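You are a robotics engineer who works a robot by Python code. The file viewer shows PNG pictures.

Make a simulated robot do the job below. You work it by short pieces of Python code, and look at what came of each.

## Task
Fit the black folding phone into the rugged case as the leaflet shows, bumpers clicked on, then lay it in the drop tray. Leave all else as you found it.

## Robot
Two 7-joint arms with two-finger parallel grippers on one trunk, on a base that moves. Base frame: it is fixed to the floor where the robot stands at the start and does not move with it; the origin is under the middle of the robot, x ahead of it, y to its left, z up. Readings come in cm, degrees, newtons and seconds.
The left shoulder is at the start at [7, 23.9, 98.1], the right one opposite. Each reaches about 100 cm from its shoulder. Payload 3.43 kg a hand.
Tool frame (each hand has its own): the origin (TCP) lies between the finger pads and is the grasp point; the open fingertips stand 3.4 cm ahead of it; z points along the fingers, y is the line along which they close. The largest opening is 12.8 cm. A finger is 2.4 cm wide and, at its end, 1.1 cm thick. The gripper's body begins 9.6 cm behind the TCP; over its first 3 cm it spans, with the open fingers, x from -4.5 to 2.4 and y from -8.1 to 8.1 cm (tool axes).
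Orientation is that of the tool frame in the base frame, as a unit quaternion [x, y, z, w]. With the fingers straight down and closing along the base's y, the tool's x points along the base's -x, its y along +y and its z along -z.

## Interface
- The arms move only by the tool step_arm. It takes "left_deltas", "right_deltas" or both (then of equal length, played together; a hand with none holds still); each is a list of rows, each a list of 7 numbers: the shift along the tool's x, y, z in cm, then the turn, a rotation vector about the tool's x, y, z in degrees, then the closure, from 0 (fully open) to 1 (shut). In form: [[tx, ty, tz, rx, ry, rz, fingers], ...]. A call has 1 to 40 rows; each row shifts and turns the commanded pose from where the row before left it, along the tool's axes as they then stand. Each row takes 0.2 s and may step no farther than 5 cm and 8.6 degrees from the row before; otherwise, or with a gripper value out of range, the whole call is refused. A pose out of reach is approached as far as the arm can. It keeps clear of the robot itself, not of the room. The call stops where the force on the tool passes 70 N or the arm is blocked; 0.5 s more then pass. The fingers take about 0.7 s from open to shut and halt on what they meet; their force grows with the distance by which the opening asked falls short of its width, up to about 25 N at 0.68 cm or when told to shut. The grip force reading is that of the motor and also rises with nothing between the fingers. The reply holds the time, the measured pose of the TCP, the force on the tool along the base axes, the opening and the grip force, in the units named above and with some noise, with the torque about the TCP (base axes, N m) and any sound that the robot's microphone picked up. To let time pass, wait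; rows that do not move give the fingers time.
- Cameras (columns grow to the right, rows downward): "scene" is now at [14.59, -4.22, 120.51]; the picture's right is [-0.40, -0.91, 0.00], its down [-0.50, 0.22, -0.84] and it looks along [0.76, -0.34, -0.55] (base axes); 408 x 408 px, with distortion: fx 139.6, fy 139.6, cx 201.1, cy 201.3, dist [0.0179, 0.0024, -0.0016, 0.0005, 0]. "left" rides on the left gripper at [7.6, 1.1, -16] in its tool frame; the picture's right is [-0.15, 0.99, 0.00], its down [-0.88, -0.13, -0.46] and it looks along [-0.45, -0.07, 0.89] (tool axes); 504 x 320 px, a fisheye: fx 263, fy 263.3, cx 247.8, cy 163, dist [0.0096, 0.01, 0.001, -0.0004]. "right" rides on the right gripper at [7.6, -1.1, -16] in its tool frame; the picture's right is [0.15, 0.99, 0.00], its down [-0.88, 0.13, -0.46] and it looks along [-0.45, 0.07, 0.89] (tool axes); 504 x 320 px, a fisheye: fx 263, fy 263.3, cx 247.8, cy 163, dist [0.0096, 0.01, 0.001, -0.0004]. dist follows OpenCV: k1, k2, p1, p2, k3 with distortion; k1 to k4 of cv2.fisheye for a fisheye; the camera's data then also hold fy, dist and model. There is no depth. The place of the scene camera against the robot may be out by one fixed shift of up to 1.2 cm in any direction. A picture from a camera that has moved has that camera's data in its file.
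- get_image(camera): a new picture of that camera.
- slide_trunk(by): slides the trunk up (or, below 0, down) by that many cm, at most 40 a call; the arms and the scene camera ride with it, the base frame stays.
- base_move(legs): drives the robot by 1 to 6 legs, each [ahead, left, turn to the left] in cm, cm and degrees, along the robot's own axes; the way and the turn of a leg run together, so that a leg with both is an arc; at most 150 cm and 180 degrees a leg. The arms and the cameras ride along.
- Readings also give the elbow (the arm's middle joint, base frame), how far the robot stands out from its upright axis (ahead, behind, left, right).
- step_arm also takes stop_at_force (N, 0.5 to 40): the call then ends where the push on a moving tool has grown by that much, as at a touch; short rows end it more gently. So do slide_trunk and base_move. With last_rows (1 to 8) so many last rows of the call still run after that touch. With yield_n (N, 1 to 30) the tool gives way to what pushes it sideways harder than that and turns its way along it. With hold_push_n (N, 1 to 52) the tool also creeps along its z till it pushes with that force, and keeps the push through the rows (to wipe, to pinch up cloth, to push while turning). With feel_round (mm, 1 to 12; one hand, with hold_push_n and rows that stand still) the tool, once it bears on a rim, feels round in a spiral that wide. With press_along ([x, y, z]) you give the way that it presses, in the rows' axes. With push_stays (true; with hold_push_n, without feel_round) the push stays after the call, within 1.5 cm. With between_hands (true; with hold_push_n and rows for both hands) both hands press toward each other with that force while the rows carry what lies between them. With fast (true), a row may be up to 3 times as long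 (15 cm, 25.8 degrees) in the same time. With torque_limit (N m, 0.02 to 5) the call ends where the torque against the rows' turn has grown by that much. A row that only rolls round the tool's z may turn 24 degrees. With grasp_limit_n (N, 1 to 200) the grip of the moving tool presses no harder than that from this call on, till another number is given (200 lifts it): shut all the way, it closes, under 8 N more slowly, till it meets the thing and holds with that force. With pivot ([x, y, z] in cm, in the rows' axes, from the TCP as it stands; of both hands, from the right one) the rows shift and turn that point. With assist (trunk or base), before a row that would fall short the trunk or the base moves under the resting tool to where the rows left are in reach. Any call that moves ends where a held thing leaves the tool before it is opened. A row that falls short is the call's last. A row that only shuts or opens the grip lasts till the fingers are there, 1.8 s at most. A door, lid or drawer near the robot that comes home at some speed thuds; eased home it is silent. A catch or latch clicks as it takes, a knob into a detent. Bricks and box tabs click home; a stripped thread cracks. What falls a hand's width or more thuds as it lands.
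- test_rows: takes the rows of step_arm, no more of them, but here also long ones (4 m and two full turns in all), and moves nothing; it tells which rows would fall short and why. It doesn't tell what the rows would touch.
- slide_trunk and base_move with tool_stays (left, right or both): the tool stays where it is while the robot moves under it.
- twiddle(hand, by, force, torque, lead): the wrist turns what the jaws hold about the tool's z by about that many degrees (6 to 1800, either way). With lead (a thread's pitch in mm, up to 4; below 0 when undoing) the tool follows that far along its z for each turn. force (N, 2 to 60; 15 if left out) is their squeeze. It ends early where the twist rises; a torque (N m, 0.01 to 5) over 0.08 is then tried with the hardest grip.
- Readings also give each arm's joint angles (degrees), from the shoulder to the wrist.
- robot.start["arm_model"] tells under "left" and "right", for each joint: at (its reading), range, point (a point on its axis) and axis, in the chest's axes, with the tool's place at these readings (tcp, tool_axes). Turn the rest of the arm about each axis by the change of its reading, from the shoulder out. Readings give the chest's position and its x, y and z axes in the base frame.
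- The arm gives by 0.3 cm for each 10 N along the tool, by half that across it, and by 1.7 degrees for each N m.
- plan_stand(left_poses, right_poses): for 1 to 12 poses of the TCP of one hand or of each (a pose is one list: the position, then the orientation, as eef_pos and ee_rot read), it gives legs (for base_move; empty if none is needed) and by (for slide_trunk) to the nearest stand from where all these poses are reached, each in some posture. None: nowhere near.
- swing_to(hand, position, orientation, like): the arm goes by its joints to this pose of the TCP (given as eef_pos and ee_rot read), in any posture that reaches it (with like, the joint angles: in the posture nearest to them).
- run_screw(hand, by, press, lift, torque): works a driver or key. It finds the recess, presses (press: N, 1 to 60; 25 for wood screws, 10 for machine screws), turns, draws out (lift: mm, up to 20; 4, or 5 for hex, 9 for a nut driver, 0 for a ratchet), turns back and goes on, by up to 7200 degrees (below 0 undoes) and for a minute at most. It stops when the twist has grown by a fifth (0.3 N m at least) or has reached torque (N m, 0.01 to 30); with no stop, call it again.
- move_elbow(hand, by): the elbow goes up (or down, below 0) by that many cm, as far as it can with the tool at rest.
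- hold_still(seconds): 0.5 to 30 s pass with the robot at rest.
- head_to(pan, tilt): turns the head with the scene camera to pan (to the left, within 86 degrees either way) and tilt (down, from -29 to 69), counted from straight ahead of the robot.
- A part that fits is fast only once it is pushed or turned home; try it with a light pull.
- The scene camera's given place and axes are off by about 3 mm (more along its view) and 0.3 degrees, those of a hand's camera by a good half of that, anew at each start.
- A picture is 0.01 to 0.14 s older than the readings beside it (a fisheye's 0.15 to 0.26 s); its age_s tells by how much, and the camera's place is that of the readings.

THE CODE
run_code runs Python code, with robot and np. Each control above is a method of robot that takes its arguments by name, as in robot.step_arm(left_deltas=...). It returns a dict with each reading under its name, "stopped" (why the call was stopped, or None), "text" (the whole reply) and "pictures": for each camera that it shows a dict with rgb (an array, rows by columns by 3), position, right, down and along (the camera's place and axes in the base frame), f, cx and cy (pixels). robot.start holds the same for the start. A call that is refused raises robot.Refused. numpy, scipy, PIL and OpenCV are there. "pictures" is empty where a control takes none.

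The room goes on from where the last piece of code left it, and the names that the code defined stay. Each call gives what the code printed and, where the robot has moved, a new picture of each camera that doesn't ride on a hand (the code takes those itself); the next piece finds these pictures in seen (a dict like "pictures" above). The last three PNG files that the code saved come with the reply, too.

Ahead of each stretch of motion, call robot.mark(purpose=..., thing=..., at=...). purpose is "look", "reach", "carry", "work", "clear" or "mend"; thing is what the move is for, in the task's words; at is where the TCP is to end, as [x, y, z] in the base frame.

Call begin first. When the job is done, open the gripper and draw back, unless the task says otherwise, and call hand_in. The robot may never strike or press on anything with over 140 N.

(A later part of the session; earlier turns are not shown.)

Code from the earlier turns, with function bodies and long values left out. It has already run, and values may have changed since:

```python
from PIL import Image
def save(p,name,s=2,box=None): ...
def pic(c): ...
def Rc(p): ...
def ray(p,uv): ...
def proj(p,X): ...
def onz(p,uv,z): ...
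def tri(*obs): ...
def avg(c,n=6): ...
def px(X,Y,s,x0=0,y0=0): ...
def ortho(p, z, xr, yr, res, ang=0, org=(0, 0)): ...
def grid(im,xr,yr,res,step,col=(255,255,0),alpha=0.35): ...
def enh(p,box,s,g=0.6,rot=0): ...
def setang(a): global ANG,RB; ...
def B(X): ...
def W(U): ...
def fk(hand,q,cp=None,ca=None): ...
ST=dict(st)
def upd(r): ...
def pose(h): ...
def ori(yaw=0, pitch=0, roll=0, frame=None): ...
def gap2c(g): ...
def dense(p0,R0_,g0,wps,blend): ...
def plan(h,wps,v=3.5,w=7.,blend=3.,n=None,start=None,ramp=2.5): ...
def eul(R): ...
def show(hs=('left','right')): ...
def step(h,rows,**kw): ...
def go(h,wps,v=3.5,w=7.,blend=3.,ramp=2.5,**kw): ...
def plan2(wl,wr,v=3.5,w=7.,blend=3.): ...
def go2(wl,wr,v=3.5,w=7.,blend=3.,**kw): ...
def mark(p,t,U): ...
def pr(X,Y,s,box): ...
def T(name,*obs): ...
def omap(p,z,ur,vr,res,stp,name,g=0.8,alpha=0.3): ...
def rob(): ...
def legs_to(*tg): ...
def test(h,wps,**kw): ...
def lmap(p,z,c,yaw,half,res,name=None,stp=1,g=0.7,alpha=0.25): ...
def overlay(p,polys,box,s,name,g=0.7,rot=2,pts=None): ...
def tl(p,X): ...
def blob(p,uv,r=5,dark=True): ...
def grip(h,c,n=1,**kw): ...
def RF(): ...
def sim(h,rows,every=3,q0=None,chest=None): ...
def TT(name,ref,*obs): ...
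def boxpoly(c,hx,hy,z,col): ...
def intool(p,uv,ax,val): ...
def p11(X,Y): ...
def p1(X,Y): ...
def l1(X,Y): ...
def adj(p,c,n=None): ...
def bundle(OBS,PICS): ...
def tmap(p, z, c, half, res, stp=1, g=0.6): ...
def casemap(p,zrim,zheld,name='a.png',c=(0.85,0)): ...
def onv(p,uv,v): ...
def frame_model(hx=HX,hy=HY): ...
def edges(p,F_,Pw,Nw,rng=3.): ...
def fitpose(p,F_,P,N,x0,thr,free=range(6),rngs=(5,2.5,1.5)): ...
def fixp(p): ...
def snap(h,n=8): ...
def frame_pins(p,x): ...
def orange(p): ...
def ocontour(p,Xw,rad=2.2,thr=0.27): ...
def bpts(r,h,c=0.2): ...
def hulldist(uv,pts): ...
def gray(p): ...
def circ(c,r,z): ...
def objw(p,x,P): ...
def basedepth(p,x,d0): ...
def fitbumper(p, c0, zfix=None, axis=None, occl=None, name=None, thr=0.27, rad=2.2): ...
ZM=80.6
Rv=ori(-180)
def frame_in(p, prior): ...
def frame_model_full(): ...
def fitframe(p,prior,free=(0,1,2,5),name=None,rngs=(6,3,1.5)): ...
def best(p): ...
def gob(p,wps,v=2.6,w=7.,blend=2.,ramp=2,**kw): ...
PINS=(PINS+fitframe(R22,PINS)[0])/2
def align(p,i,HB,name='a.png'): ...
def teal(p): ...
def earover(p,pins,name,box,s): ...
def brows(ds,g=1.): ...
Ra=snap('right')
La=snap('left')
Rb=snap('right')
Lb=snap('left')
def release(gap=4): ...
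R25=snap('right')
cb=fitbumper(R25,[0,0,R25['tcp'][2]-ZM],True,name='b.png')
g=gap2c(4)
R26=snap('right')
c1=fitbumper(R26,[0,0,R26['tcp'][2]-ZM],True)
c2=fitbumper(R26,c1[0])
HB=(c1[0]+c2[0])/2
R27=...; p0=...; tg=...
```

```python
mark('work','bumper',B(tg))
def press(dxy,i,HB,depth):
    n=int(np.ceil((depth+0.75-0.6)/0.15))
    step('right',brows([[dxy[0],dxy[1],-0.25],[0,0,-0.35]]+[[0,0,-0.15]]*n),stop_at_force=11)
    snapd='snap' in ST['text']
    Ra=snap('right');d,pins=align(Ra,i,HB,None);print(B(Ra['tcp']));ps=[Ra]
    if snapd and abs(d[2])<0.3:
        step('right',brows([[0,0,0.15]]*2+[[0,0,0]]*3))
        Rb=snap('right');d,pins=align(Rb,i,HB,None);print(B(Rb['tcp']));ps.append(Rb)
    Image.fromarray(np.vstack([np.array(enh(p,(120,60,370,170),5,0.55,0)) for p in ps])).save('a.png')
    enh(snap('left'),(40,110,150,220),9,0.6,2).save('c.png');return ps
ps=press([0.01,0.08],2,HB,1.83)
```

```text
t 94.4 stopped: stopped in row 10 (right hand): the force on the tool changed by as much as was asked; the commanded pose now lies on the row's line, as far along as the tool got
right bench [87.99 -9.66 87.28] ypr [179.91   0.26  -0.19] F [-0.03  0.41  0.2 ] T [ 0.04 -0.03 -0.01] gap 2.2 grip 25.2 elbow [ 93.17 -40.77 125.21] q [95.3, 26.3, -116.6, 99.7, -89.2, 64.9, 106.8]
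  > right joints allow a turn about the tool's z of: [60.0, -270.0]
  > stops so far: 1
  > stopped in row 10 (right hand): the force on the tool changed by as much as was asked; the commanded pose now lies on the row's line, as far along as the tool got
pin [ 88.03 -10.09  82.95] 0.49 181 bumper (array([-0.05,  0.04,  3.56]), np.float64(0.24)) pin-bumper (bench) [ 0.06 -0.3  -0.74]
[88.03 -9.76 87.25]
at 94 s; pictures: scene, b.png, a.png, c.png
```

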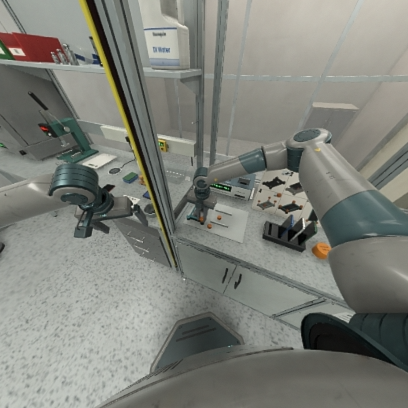

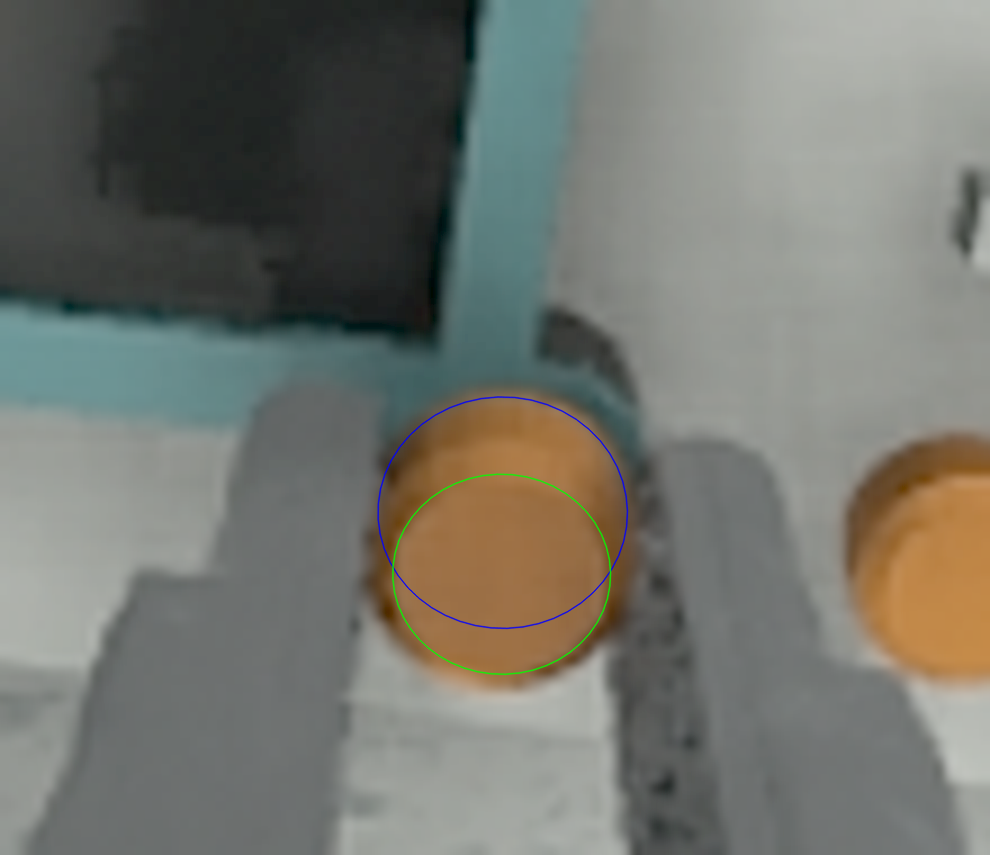

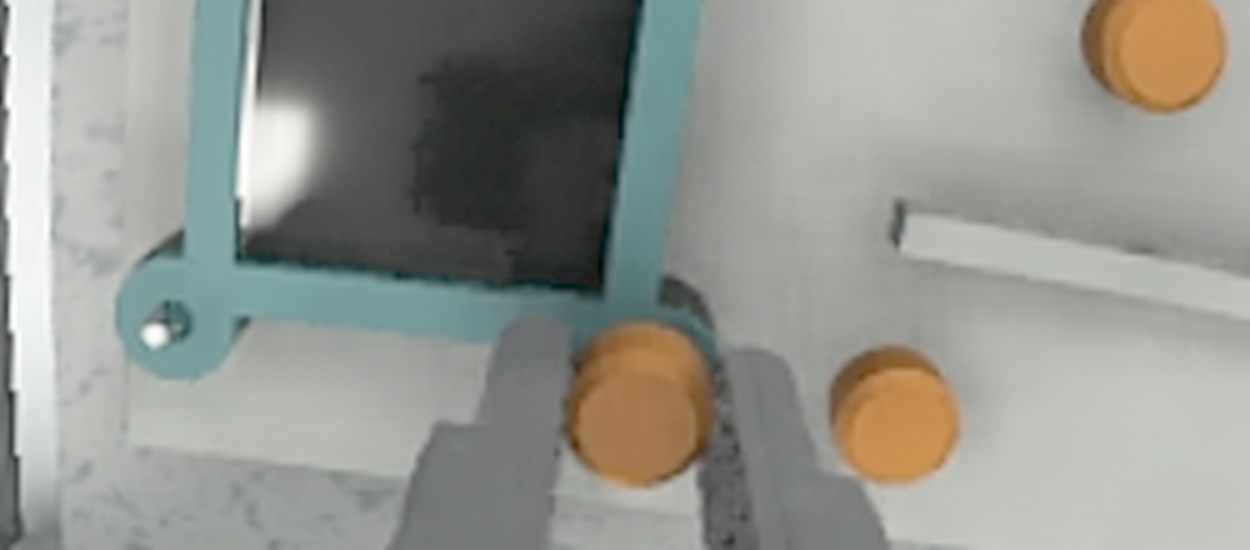

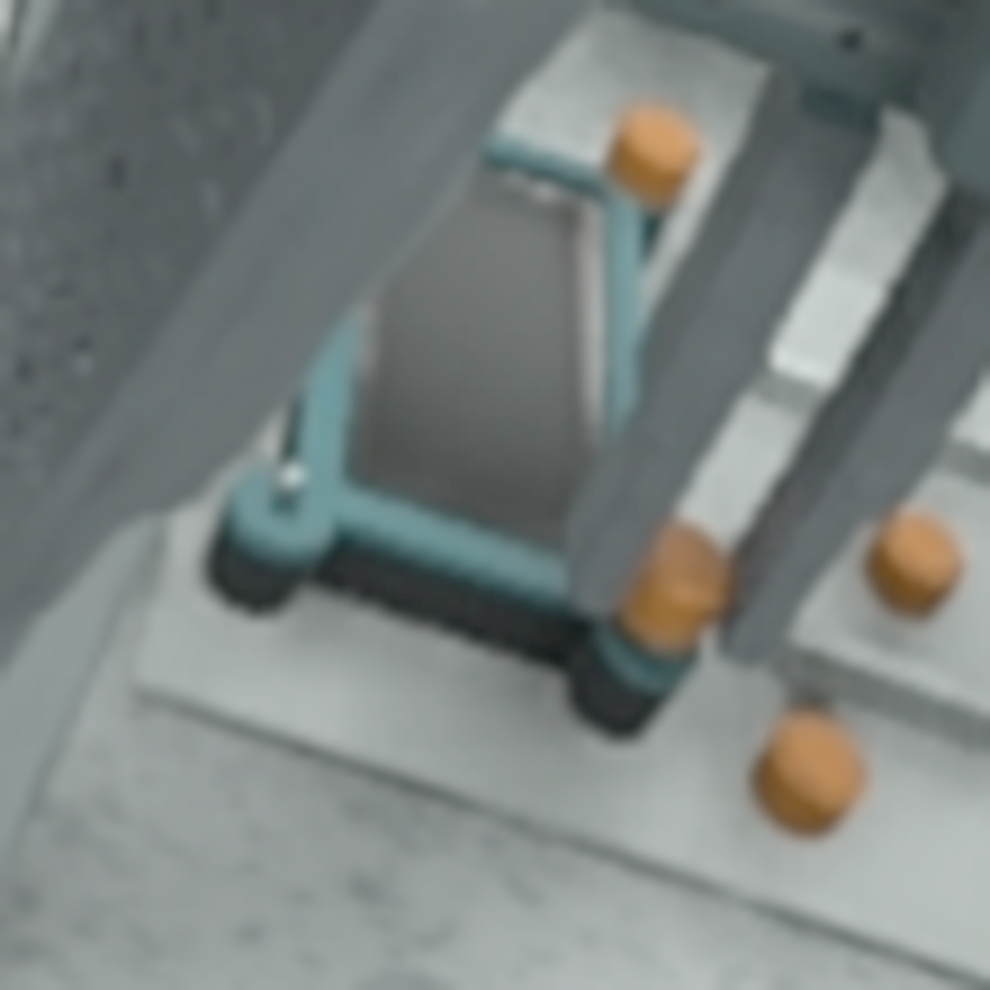

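```python
mark('mend','bumper',B(tg))
step('right',brows([[0.01,-0.1,0.06],[0,-0.1,0]]))
R28=snap('right',10);d,pins=align(R28,2,HB,None);print(B(R28['tcp']),rob(),B(ST['chest position']))
earover(R28,pins[2:],'c.png',(135,90,285,170),9)
```

```text
t 95.2 stopped: None
right bench [88.05 -9.89 87.28] ypr [179.91   0.26  -0.19] F [ 0.28 -0.22  0.1 ] T [-0.01  0.03 -0.01] gap 2.2 grip 25.4 elbow [ 93.77 -40.47 125.11] q [95.3, 26.6, -116.7, 99.9, -89.4, 64.9, 106.8]
  > right joints allow a turn about the tool's z of: [60.0, -270.0]
  > stops so far: 1
pin [ 87.97 -10.02  83.05] 0.4 175 bumper (array([-0.05,  0.04,  3.56]), np.float64(0.27)) pin-bumper (bench) [-0.03 -0.09 -0.75]
[88.07 -9.91 87.37] [ 32.09 -33.4   34.4 ] [ 32.49 -33.24 122.94]
at 95 s; pictures: scene, b.png, c.png
```

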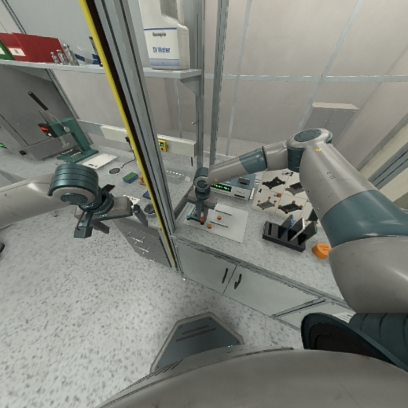

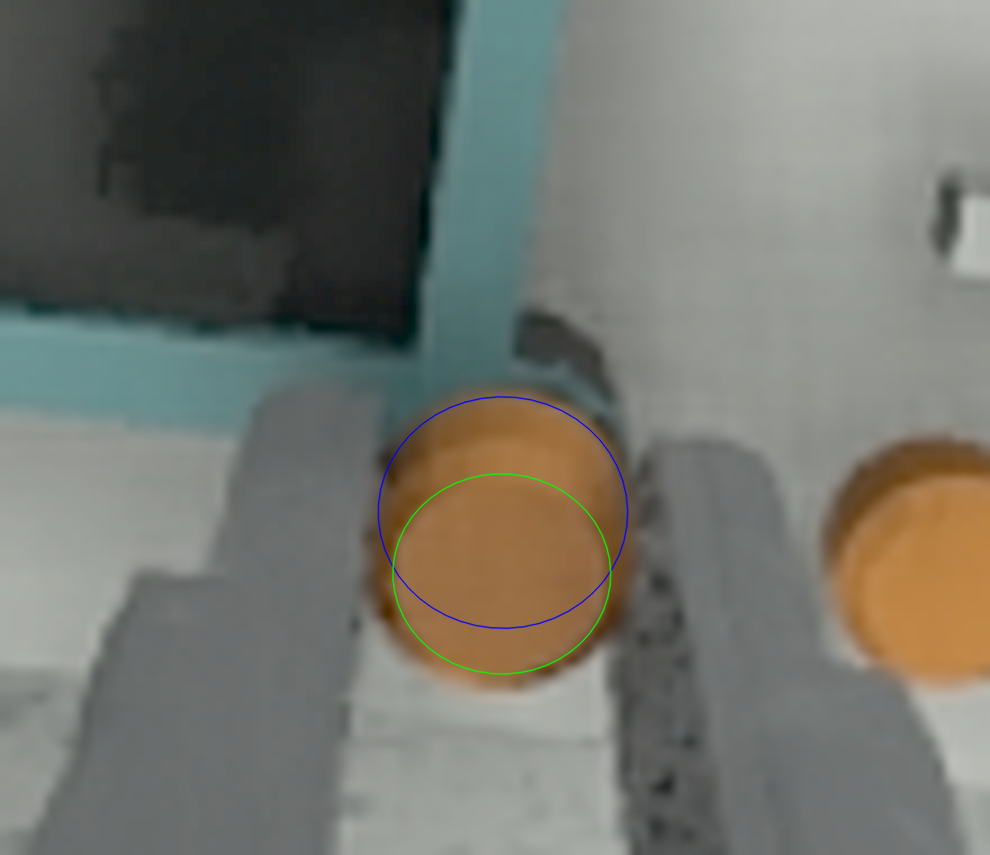

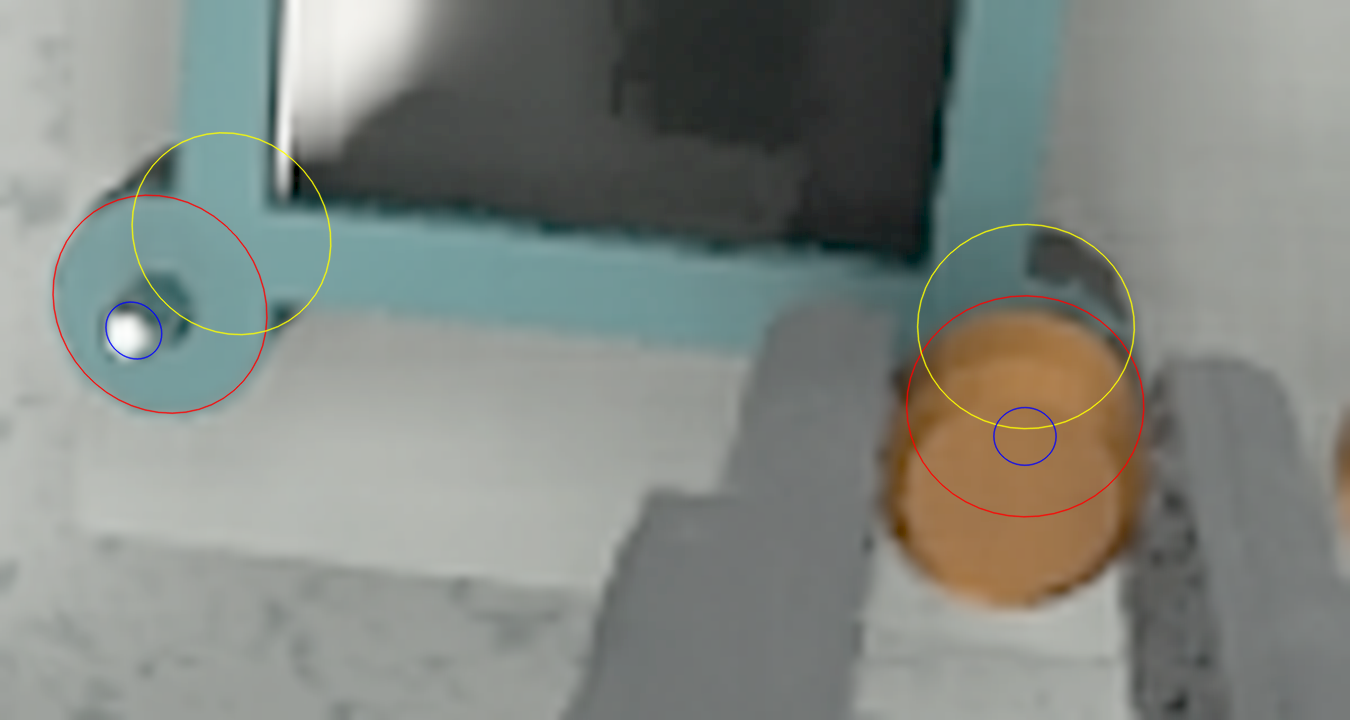

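```python
mark('work','bumper',B(tg))
def press(dxy,i,HB,depth):
    n=int(np.ceil((depth+0.75-0.1)/0.16))
    step('right',brows([[dxy[0],dxy[1],-0.1]]+[[0,0,-0.16]]*n),stop_at_force=11)
    snapd='snap' in ST['text']
    Ra=snap('right');d,pins=align(Ra,i,HB,None);print(B(Ra['tcp']));ps=[Ra]
    if snapd and abs(d[2])<0.3:
        step('right',brows([[0,0,0.15]]*2+[[0,0,0]]*3))
        Rb=snap('right');d,pins=align(Rb,i,HB,None);print(B(Rb['tcp']));ps.append(Rb)
    Image.fromarray(np.vstack([np.array(enh(p,(120,70,370,190),4.5,0.55,0)) for p in ps])).save('a.png')
    enh(snap('left'),(40,110,150,220),9,0.6,2).save('c.png');return ps
ps=press([-0.05,-0.05],2,HB,0.8)
```

```text
t 97.9 stopped: stopped in row 11 (right hand): the force on the tool changed by as much as was asked; the commanded pose now lies on the row's line, as far along as the tool got
right bench [ 87.92 -10.01  86.51] ypr [179.91   0.1    0.13] F [-0.5   0.89 -0.3 ] T [0.1  0.03 0.  ] gap 2.2 grip 24.6 elbow [ 93.31 -40.44 124.76] q [94.6, 26.3, -116.9, 99.7, -90.1, 64.8, 107.1]
  > right joints allow a turn about the tool's z of: [60.0, -270.0]
  > heard: snap
  > stops so far: 1
  > stopped in row 11 (right hand): the force on the tool changed by as much as was asked; the commanded pose now lies on the row's line, as far along as the tool got
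pin [87.89 -9.98 83.04] 0.41 174 bumper (array([-0.06,  0.04,  3.56]), np.float64(0.2)) pin-bumper (bench) [ 0.05 -0.02  0.03]
[87.91 -9.91 86.57]
t 98.9 stopped: None
right bench [ 88.03 -10.1   86.62] ypr [179.91   0.19   0.26] F [ 0.03 -0.1  -2.4 ] T [-0.02  0.05 -0.02] gap 2.2 grip 25.2 elbow [ 93.34 -40.56 124.79] q [94.7, 26.4, -116.8, 99.7, -89.8, 65.1, 106.9]
  > left_mean force: [0.41, -0.05, 0.41]
  > right_mean force: [1.05, -0.28, -2.61]
  > right joints allow a turn about the tool's z of: [60.0, -270.0]
  > stops so far: 1
pin [ 87.97 -10.18  83.06] 0.4 174 bumper (array([-0.07,  0.04,  3.56]), np.float64(0.17)) pin-bumper (bench) [-0.01 -0.   -0.07]
[ 88.06 -10.12  86.69]
at 99 s; pictures: scene, b.png, a.png, c.png
```

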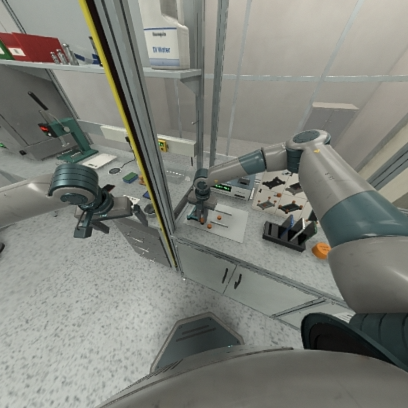

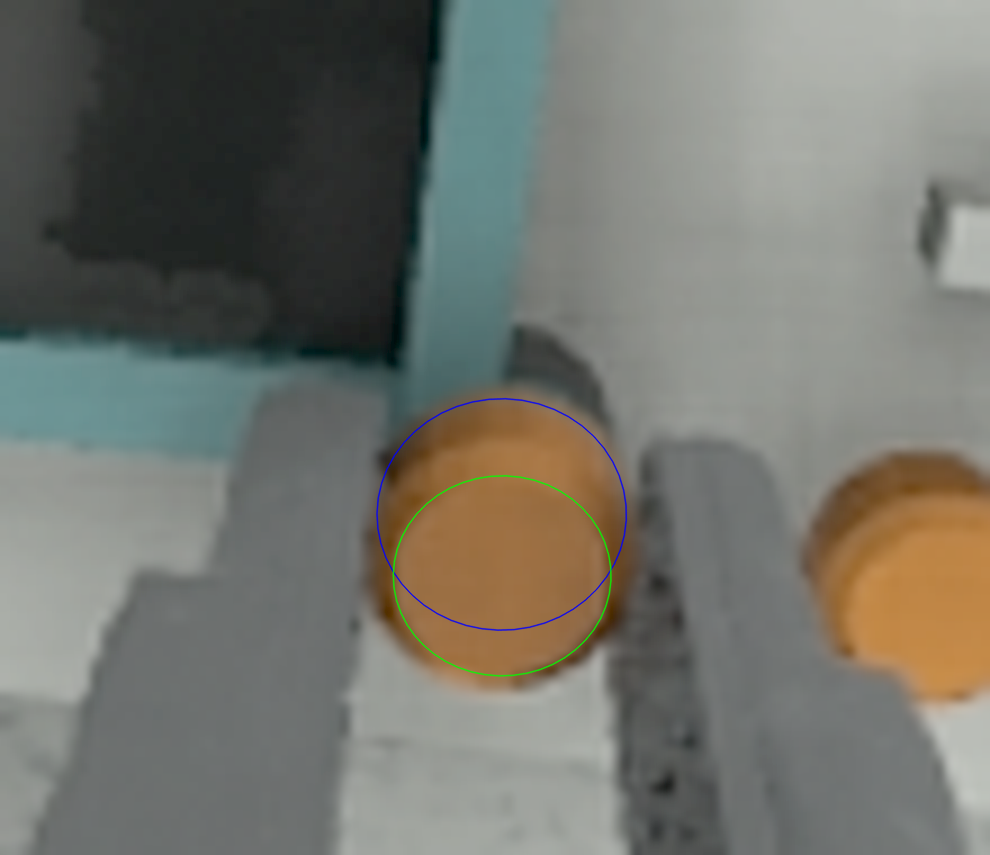

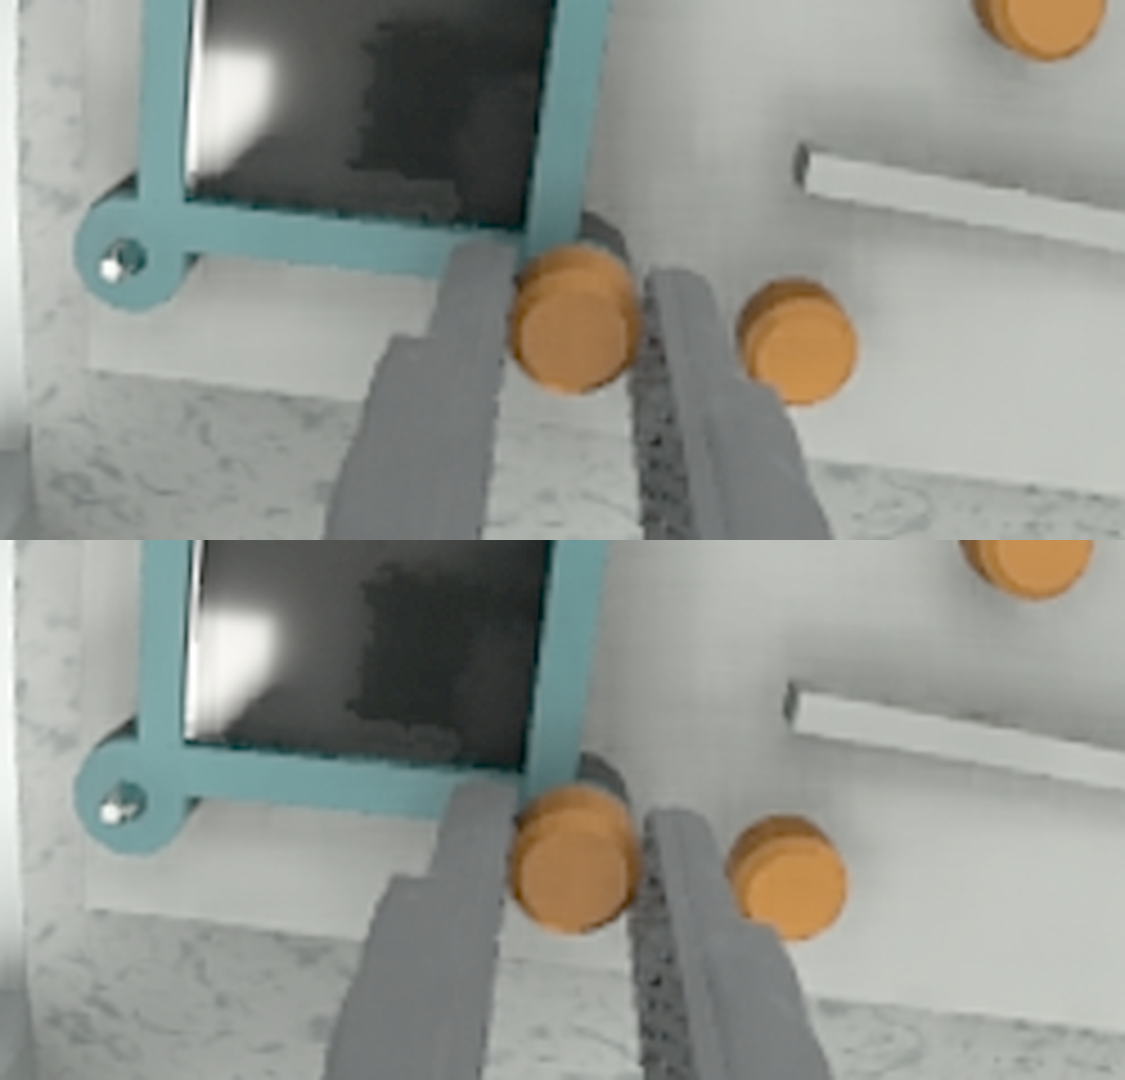

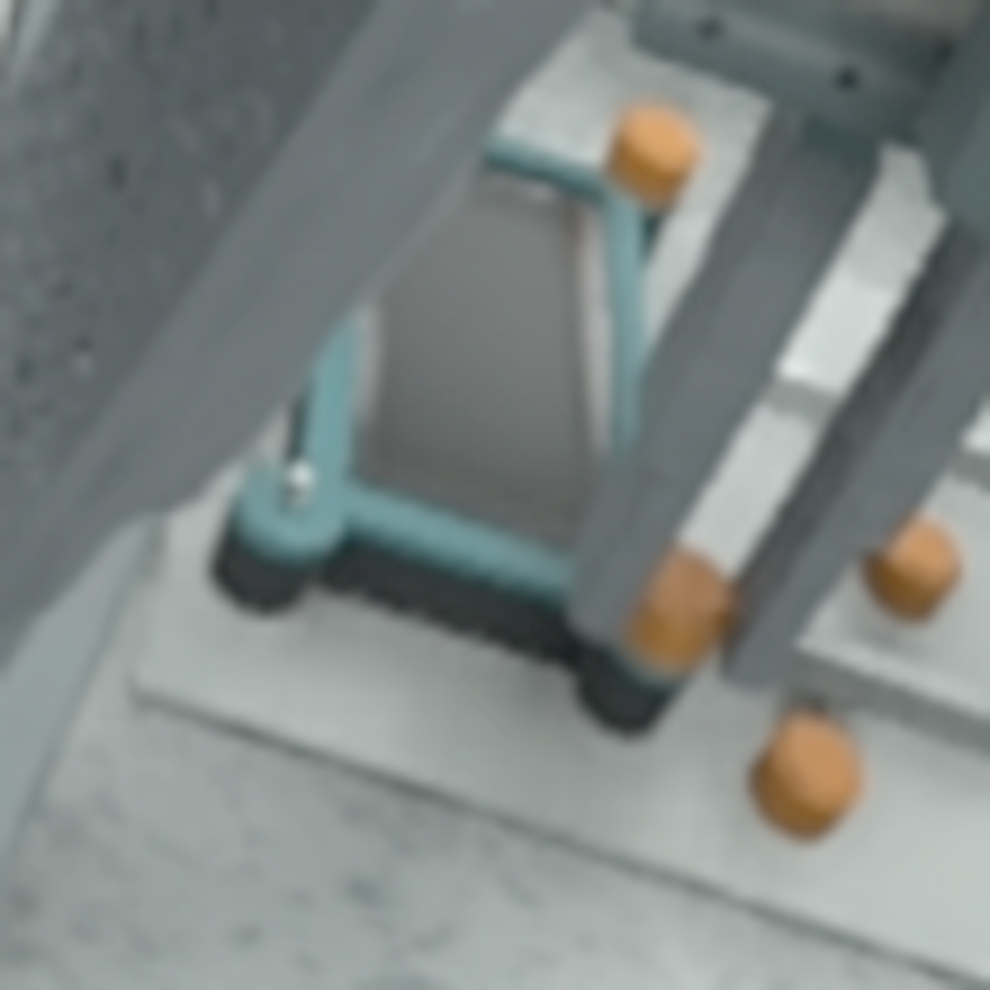

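```python
release(3.7)
q=snap('right');PINS=fitframe(q,PINS)[0];print(PINS)
for n,U in[('b3',(94.95,-17.75)),('b1',(87.2,-14.6))]:
    for p in(R25,R27):
        c=fitbumper(p,p['Rt'].T@(W([*U,ZM])-p['tcp']),True)[0];print(n,B(tl(p,c)))
Rl=ori(-90,-20);HT=np.array([-0.54,0.04,3.79])
tg=W([94.95,-17.75,ZM])-Rl@HT
mark('reach','bumper',B(tg))
p0,R0_=best(q)
wps=[(p0+[0,0,2.6],Rv),(tg+[0,0,4.0],Rl),(tg+[0,0,1.9],Rl)]
if test('right',wps):
    gob(q,wps,v=2.6,w=8,blend=[0.8,1.0])
    R29=snap('right')
    def onmat(p,U): return p['Rt'].T@(W([*U,ZM])-p['tcp'])
    cb=fitbumper(R29,onmat(R29,(94.95,-17.75)),True,name='b.png');c2=fitbumper(R29,cb[0]);print(cb,c2,'to go',B(R29['Rt']@(cb[0]-HT)),B(R29['Rt']@(c2[0]-HT)))
    print(fitframe(R29,PINS,name='a.png'))
```

```text
t 99.8 stopped: None
right bench [ 87.93 -10.11  86.59] ypr [179.8    0.26  -0.19] F [-1.04  0.29 -0.3 ] T [ 0.    0.02 -0.01] gap 3.67 grip 0.1 elbow [ 93.4  -40.54 124.69] q [94.5, 26.6, -116.7, 99.9, -90.2, 64.6, 107.2]
  > right joints allow a turn about the tool's z of: [60.0, -270.0]
  > stops so far: 1
[[103.53 -10.01  82.92]
 [103.46  -1.69  82.92]
 [ 87.86 -10.14  82.92]
 [ 87.79  -1.82  82.92]]
b3 [ 94.87 -17.71  80.6 ]
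b3 [ 94.89 -17.69  80.6 ]
b1 [ 87.21 -14.54  80.6 ]
b1 [ 87.22 -14.52  80.6 ]
17 every row is in reach
t 103.5 stopped: None
right bench [ 95.05 -18.47  86.19] ypr [-89.94 -19.9    0.22] F [-0.09  0.6   0.1 ] T [-0.02  0.02  0.  ] gap 3.67 grip 0.0 elbow [ 94.06 -56.47 124.12] q [95.6, 48.1, -121.6, 108.0, -98.0, 42.9, 6.2]
  > right joints allow a turn about the tool's z of: [170.0, -180.0]
  > stops so far: 1
(array([-1.26, -0.1 ,  5.48]), np.float64(0.09)) (array([-1.24, -0.1 ,  5.43]), np.float64(0.08)) to go [-0.13 -0.11 -1.84] [-0.13 -0.1  -1.79]
(array([[103.46, -10.03,  82.78],
       [103.33,  -1.71,  82.78],
       [ 87.78, -10.27,  82.74],
       [ 87.66,  -1.95,  82.74]]), np.float64(1.1), 135)
at 104 s; pictures: scene, b.png, a.png
```

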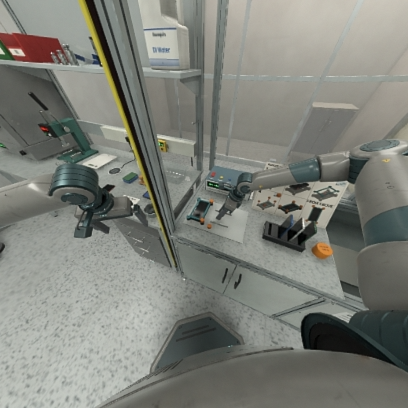

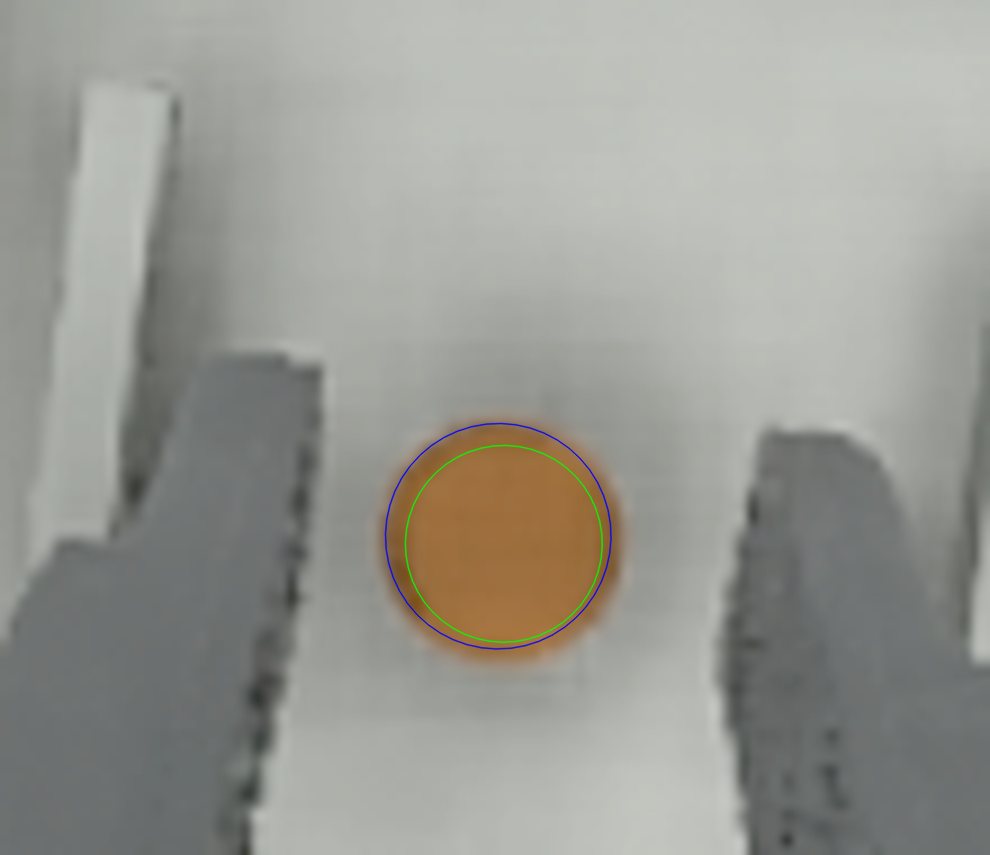

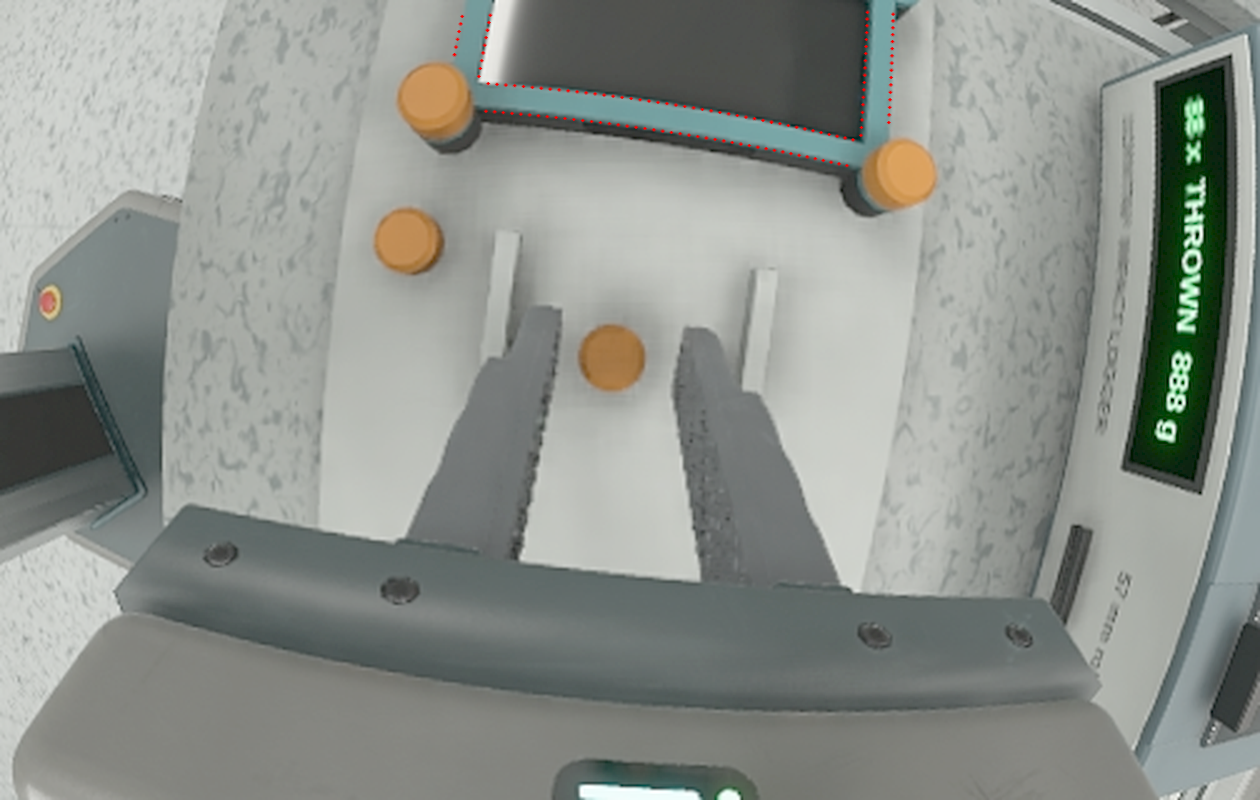

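```python
def pickdown(dx,dy,dz,g0):
    rows=brows([[dx*.5,dy*.5,dz*.2],[dx*.5,dy*.5,dz*.33],[0,0,dz*.3],[0,0,dz*.17]],gap2c(g0));rows[-1][6]=gap2c(g0-0.35)
    step('right',rows+[[0,0,0,0,0,0,1]])
    q=snap('right');c1=fitbumper(q,HT+q['Rt'].T@[0,0,ZM-tl(q,HT)[2]],True,name='b.png');c2=fitbumper(q,c1[0]);print(c1,c2)
    return q,(c1[0]+c2[0])/2
R30,HB=pickdown(-0.1,-0.08,-1.78,3.7)
if abs(ST['right_finger_gap']-2.2)<0.15:
    tg=W([103.48,-1.68,82.92])-Rl@HB
    mark('carry','bumper',B(tg))
    p0=best(R30)[0]
    wps=[(p0+[0,0,5.2],Rl),(tg+W([-1.0,-2.2,2.7]),Rl)]
    if test('right',wps+[(tg,Rl)]):
        gob(R30,wps,v=2.4,blend=[2.2])
        R31=snap('right',10);d,pins=align(R31,1,HB)
        S7=avg('scene');enh(S7,(160,130,260,240),9,0.8).save('c.png')
```

```text
t 105.2 stopped: None
right bench [ 95.01 -18.57  84.38] ypr [-89.8  -19.68  -0.05] F [ 0.22 -0.03  1.1 ] T [0.01 0.04 0.01] gap 2.18 grip 25.1 elbow [ 93.85 -56.11 123.34] q [93.6, 47.6, -121.7, 106.8, -99.1, 41.8, 6.2]
  > right joints allow a turn about the tool's z of: [170.0, -180.0]
  > stops so far: 1
(array([-0.61,  0.03,  3.8 ]), np.float64(0.15)) (array([-0.65,  0.03,  3.9 ]), np.float64(0.17))
10 every row is in reach
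t 108.0 stopped: None
right bench [102.11  -4.53  89.42] ypr [-89.93 -19.97   0.13] F [ 0.06  0.13 -0.5 ] T [ 0.03  0.02 -0.02] gap 2.18 grip 25.5 elbow [ 93.82 -43.52 124.08] q [93.6, 30.7, -114.3, 79.9, -79.1, 48.7, -10.3]
  > right joints allow a turn about the tool's z of: [200.0, -160.0]
  > stops so far: 1
pin [103.62  -1.6   82.81] 0.31 232 bumper (array([-0.64,  0.01,  3.85]), np.float64(0.21)) pin-bumper (bench) [ 1.36  2.11 -2.83]
at 108 s; pictures: scene, a.png, b.png, c.png
```

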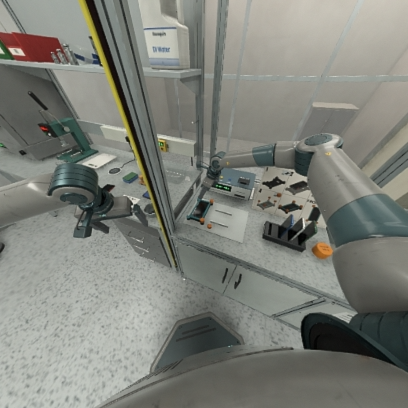

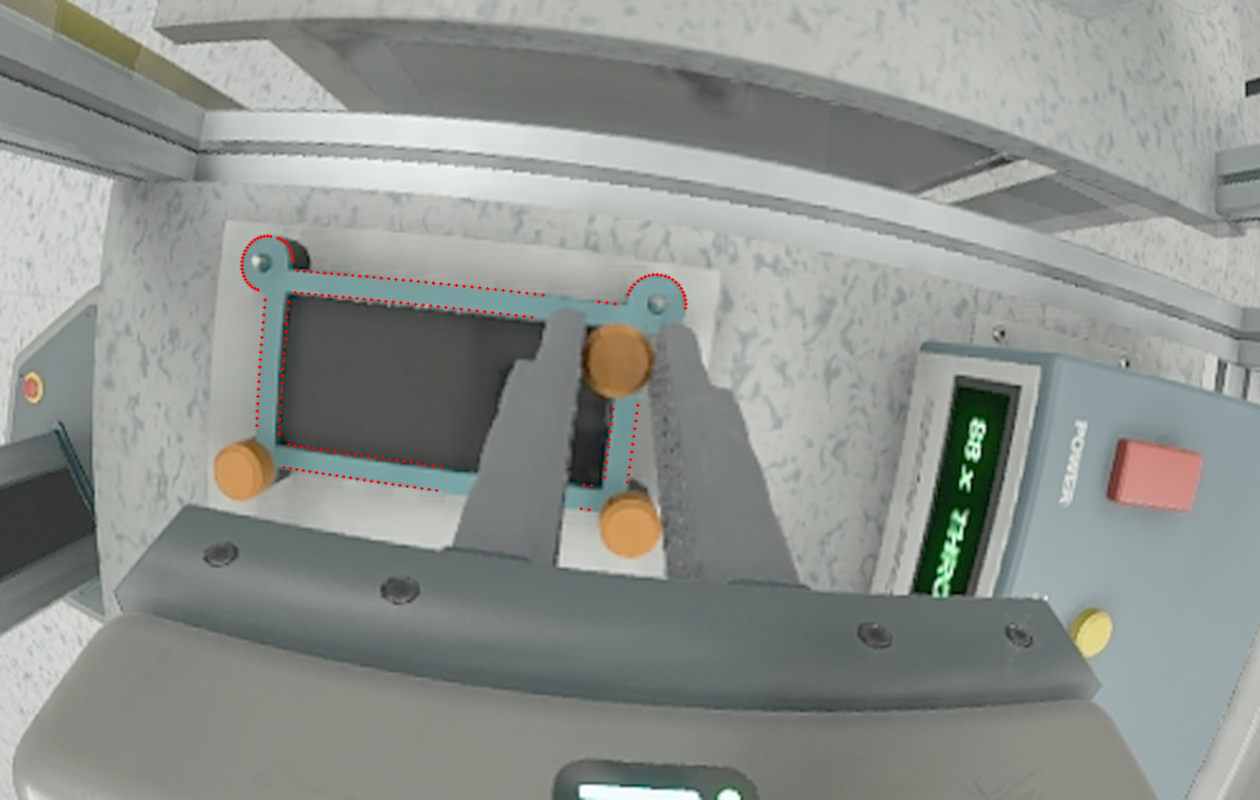

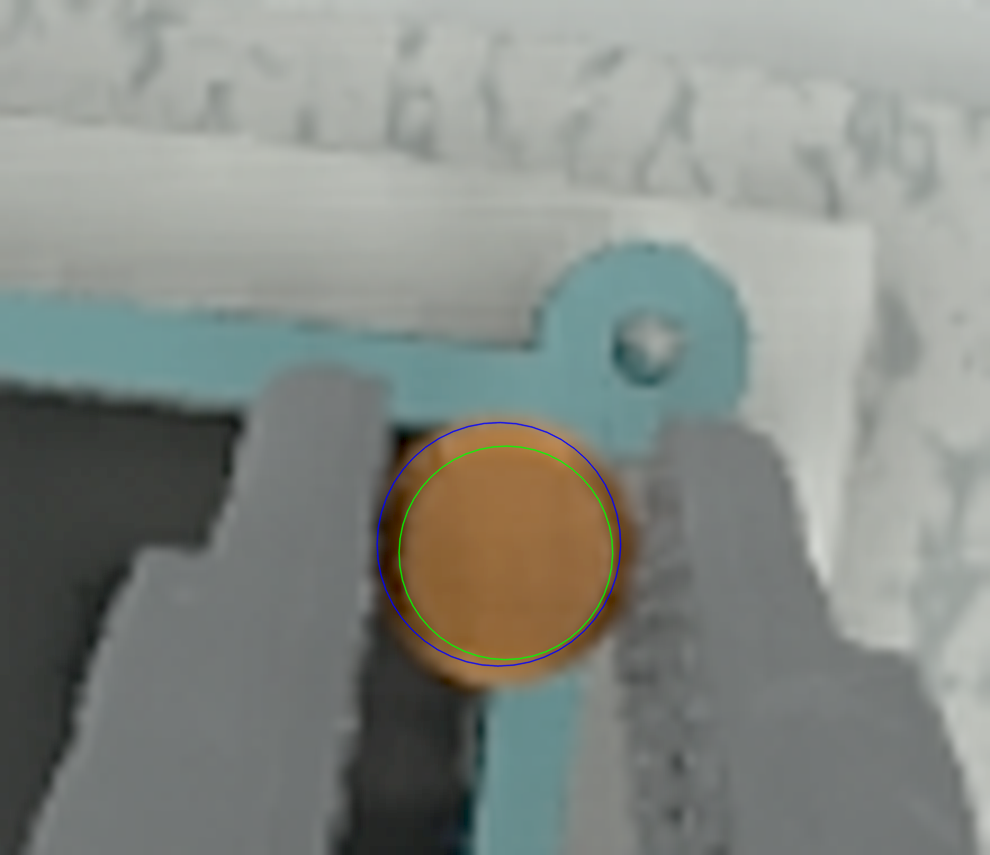

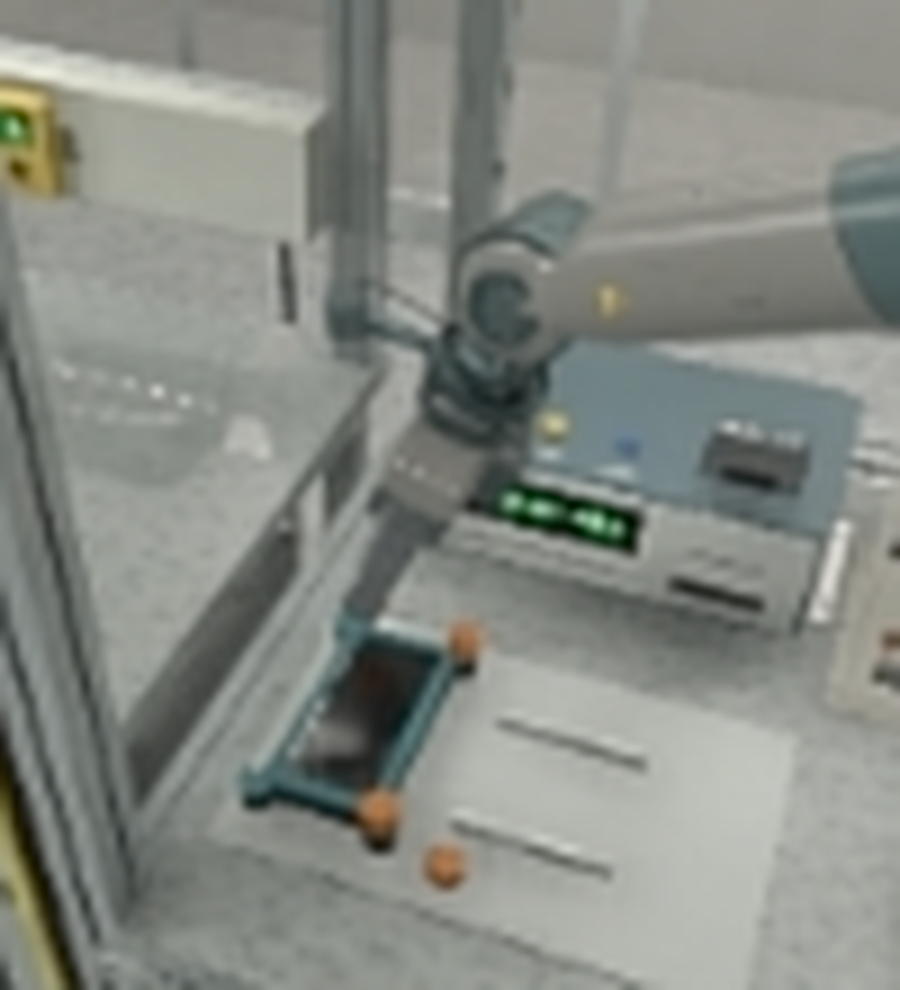

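```python
def glide(dv,n=6,**kw):
    w=np.sin(np.pi*(np.arange(n)+0.5)/n);w/=w.sum();wl=np.r_[np.sin(np.pi*(np.arange(n-1)+0.5)/(n-1)),0];wl/=wl.sum()
    return step('right',brows([[dv[0]*a,dv[1]*a,dv[2]*b] for a,b in zip(wl,w)]),**kw)
PINS=pins.copy();PINS[:,2]=82.9
glide([d[0],d[1],d[2]+1.2],stop_at_force=4)
R32=snap('right',10);d,pins=align(R32,1,HB)
earover(R32,pins,'c.png',(60,90,290,250),5.5)
```

```text
t 109.8 stopped: None
right bench [103.79  -2.51  87.87] ypr [-89.9  -19.79  -0.  ] F [-0.69  0.19  0.8 ] T [ 0.02  0.03 -0.01] gap 2.18 grip 25.2 elbow [ 93.55 -41.07 122.12] q [90.7, 27.3, -112.7, 72.2, -77.0, 49.4, -15.1]
  > right joints allow a turn about the tool's z of: [200.0, -150.0]
  > stops so far: 1
pin [103.64  -1.65  82.74] 0.33 182 bumper (array([-0.65,  0.04,  3.85]), np.float64(0.32)) pin-bumper (bench) [-0.2   0.18 -1.3 ]
at 110 s; pictures: scene, a.png, b.png, c.png
```

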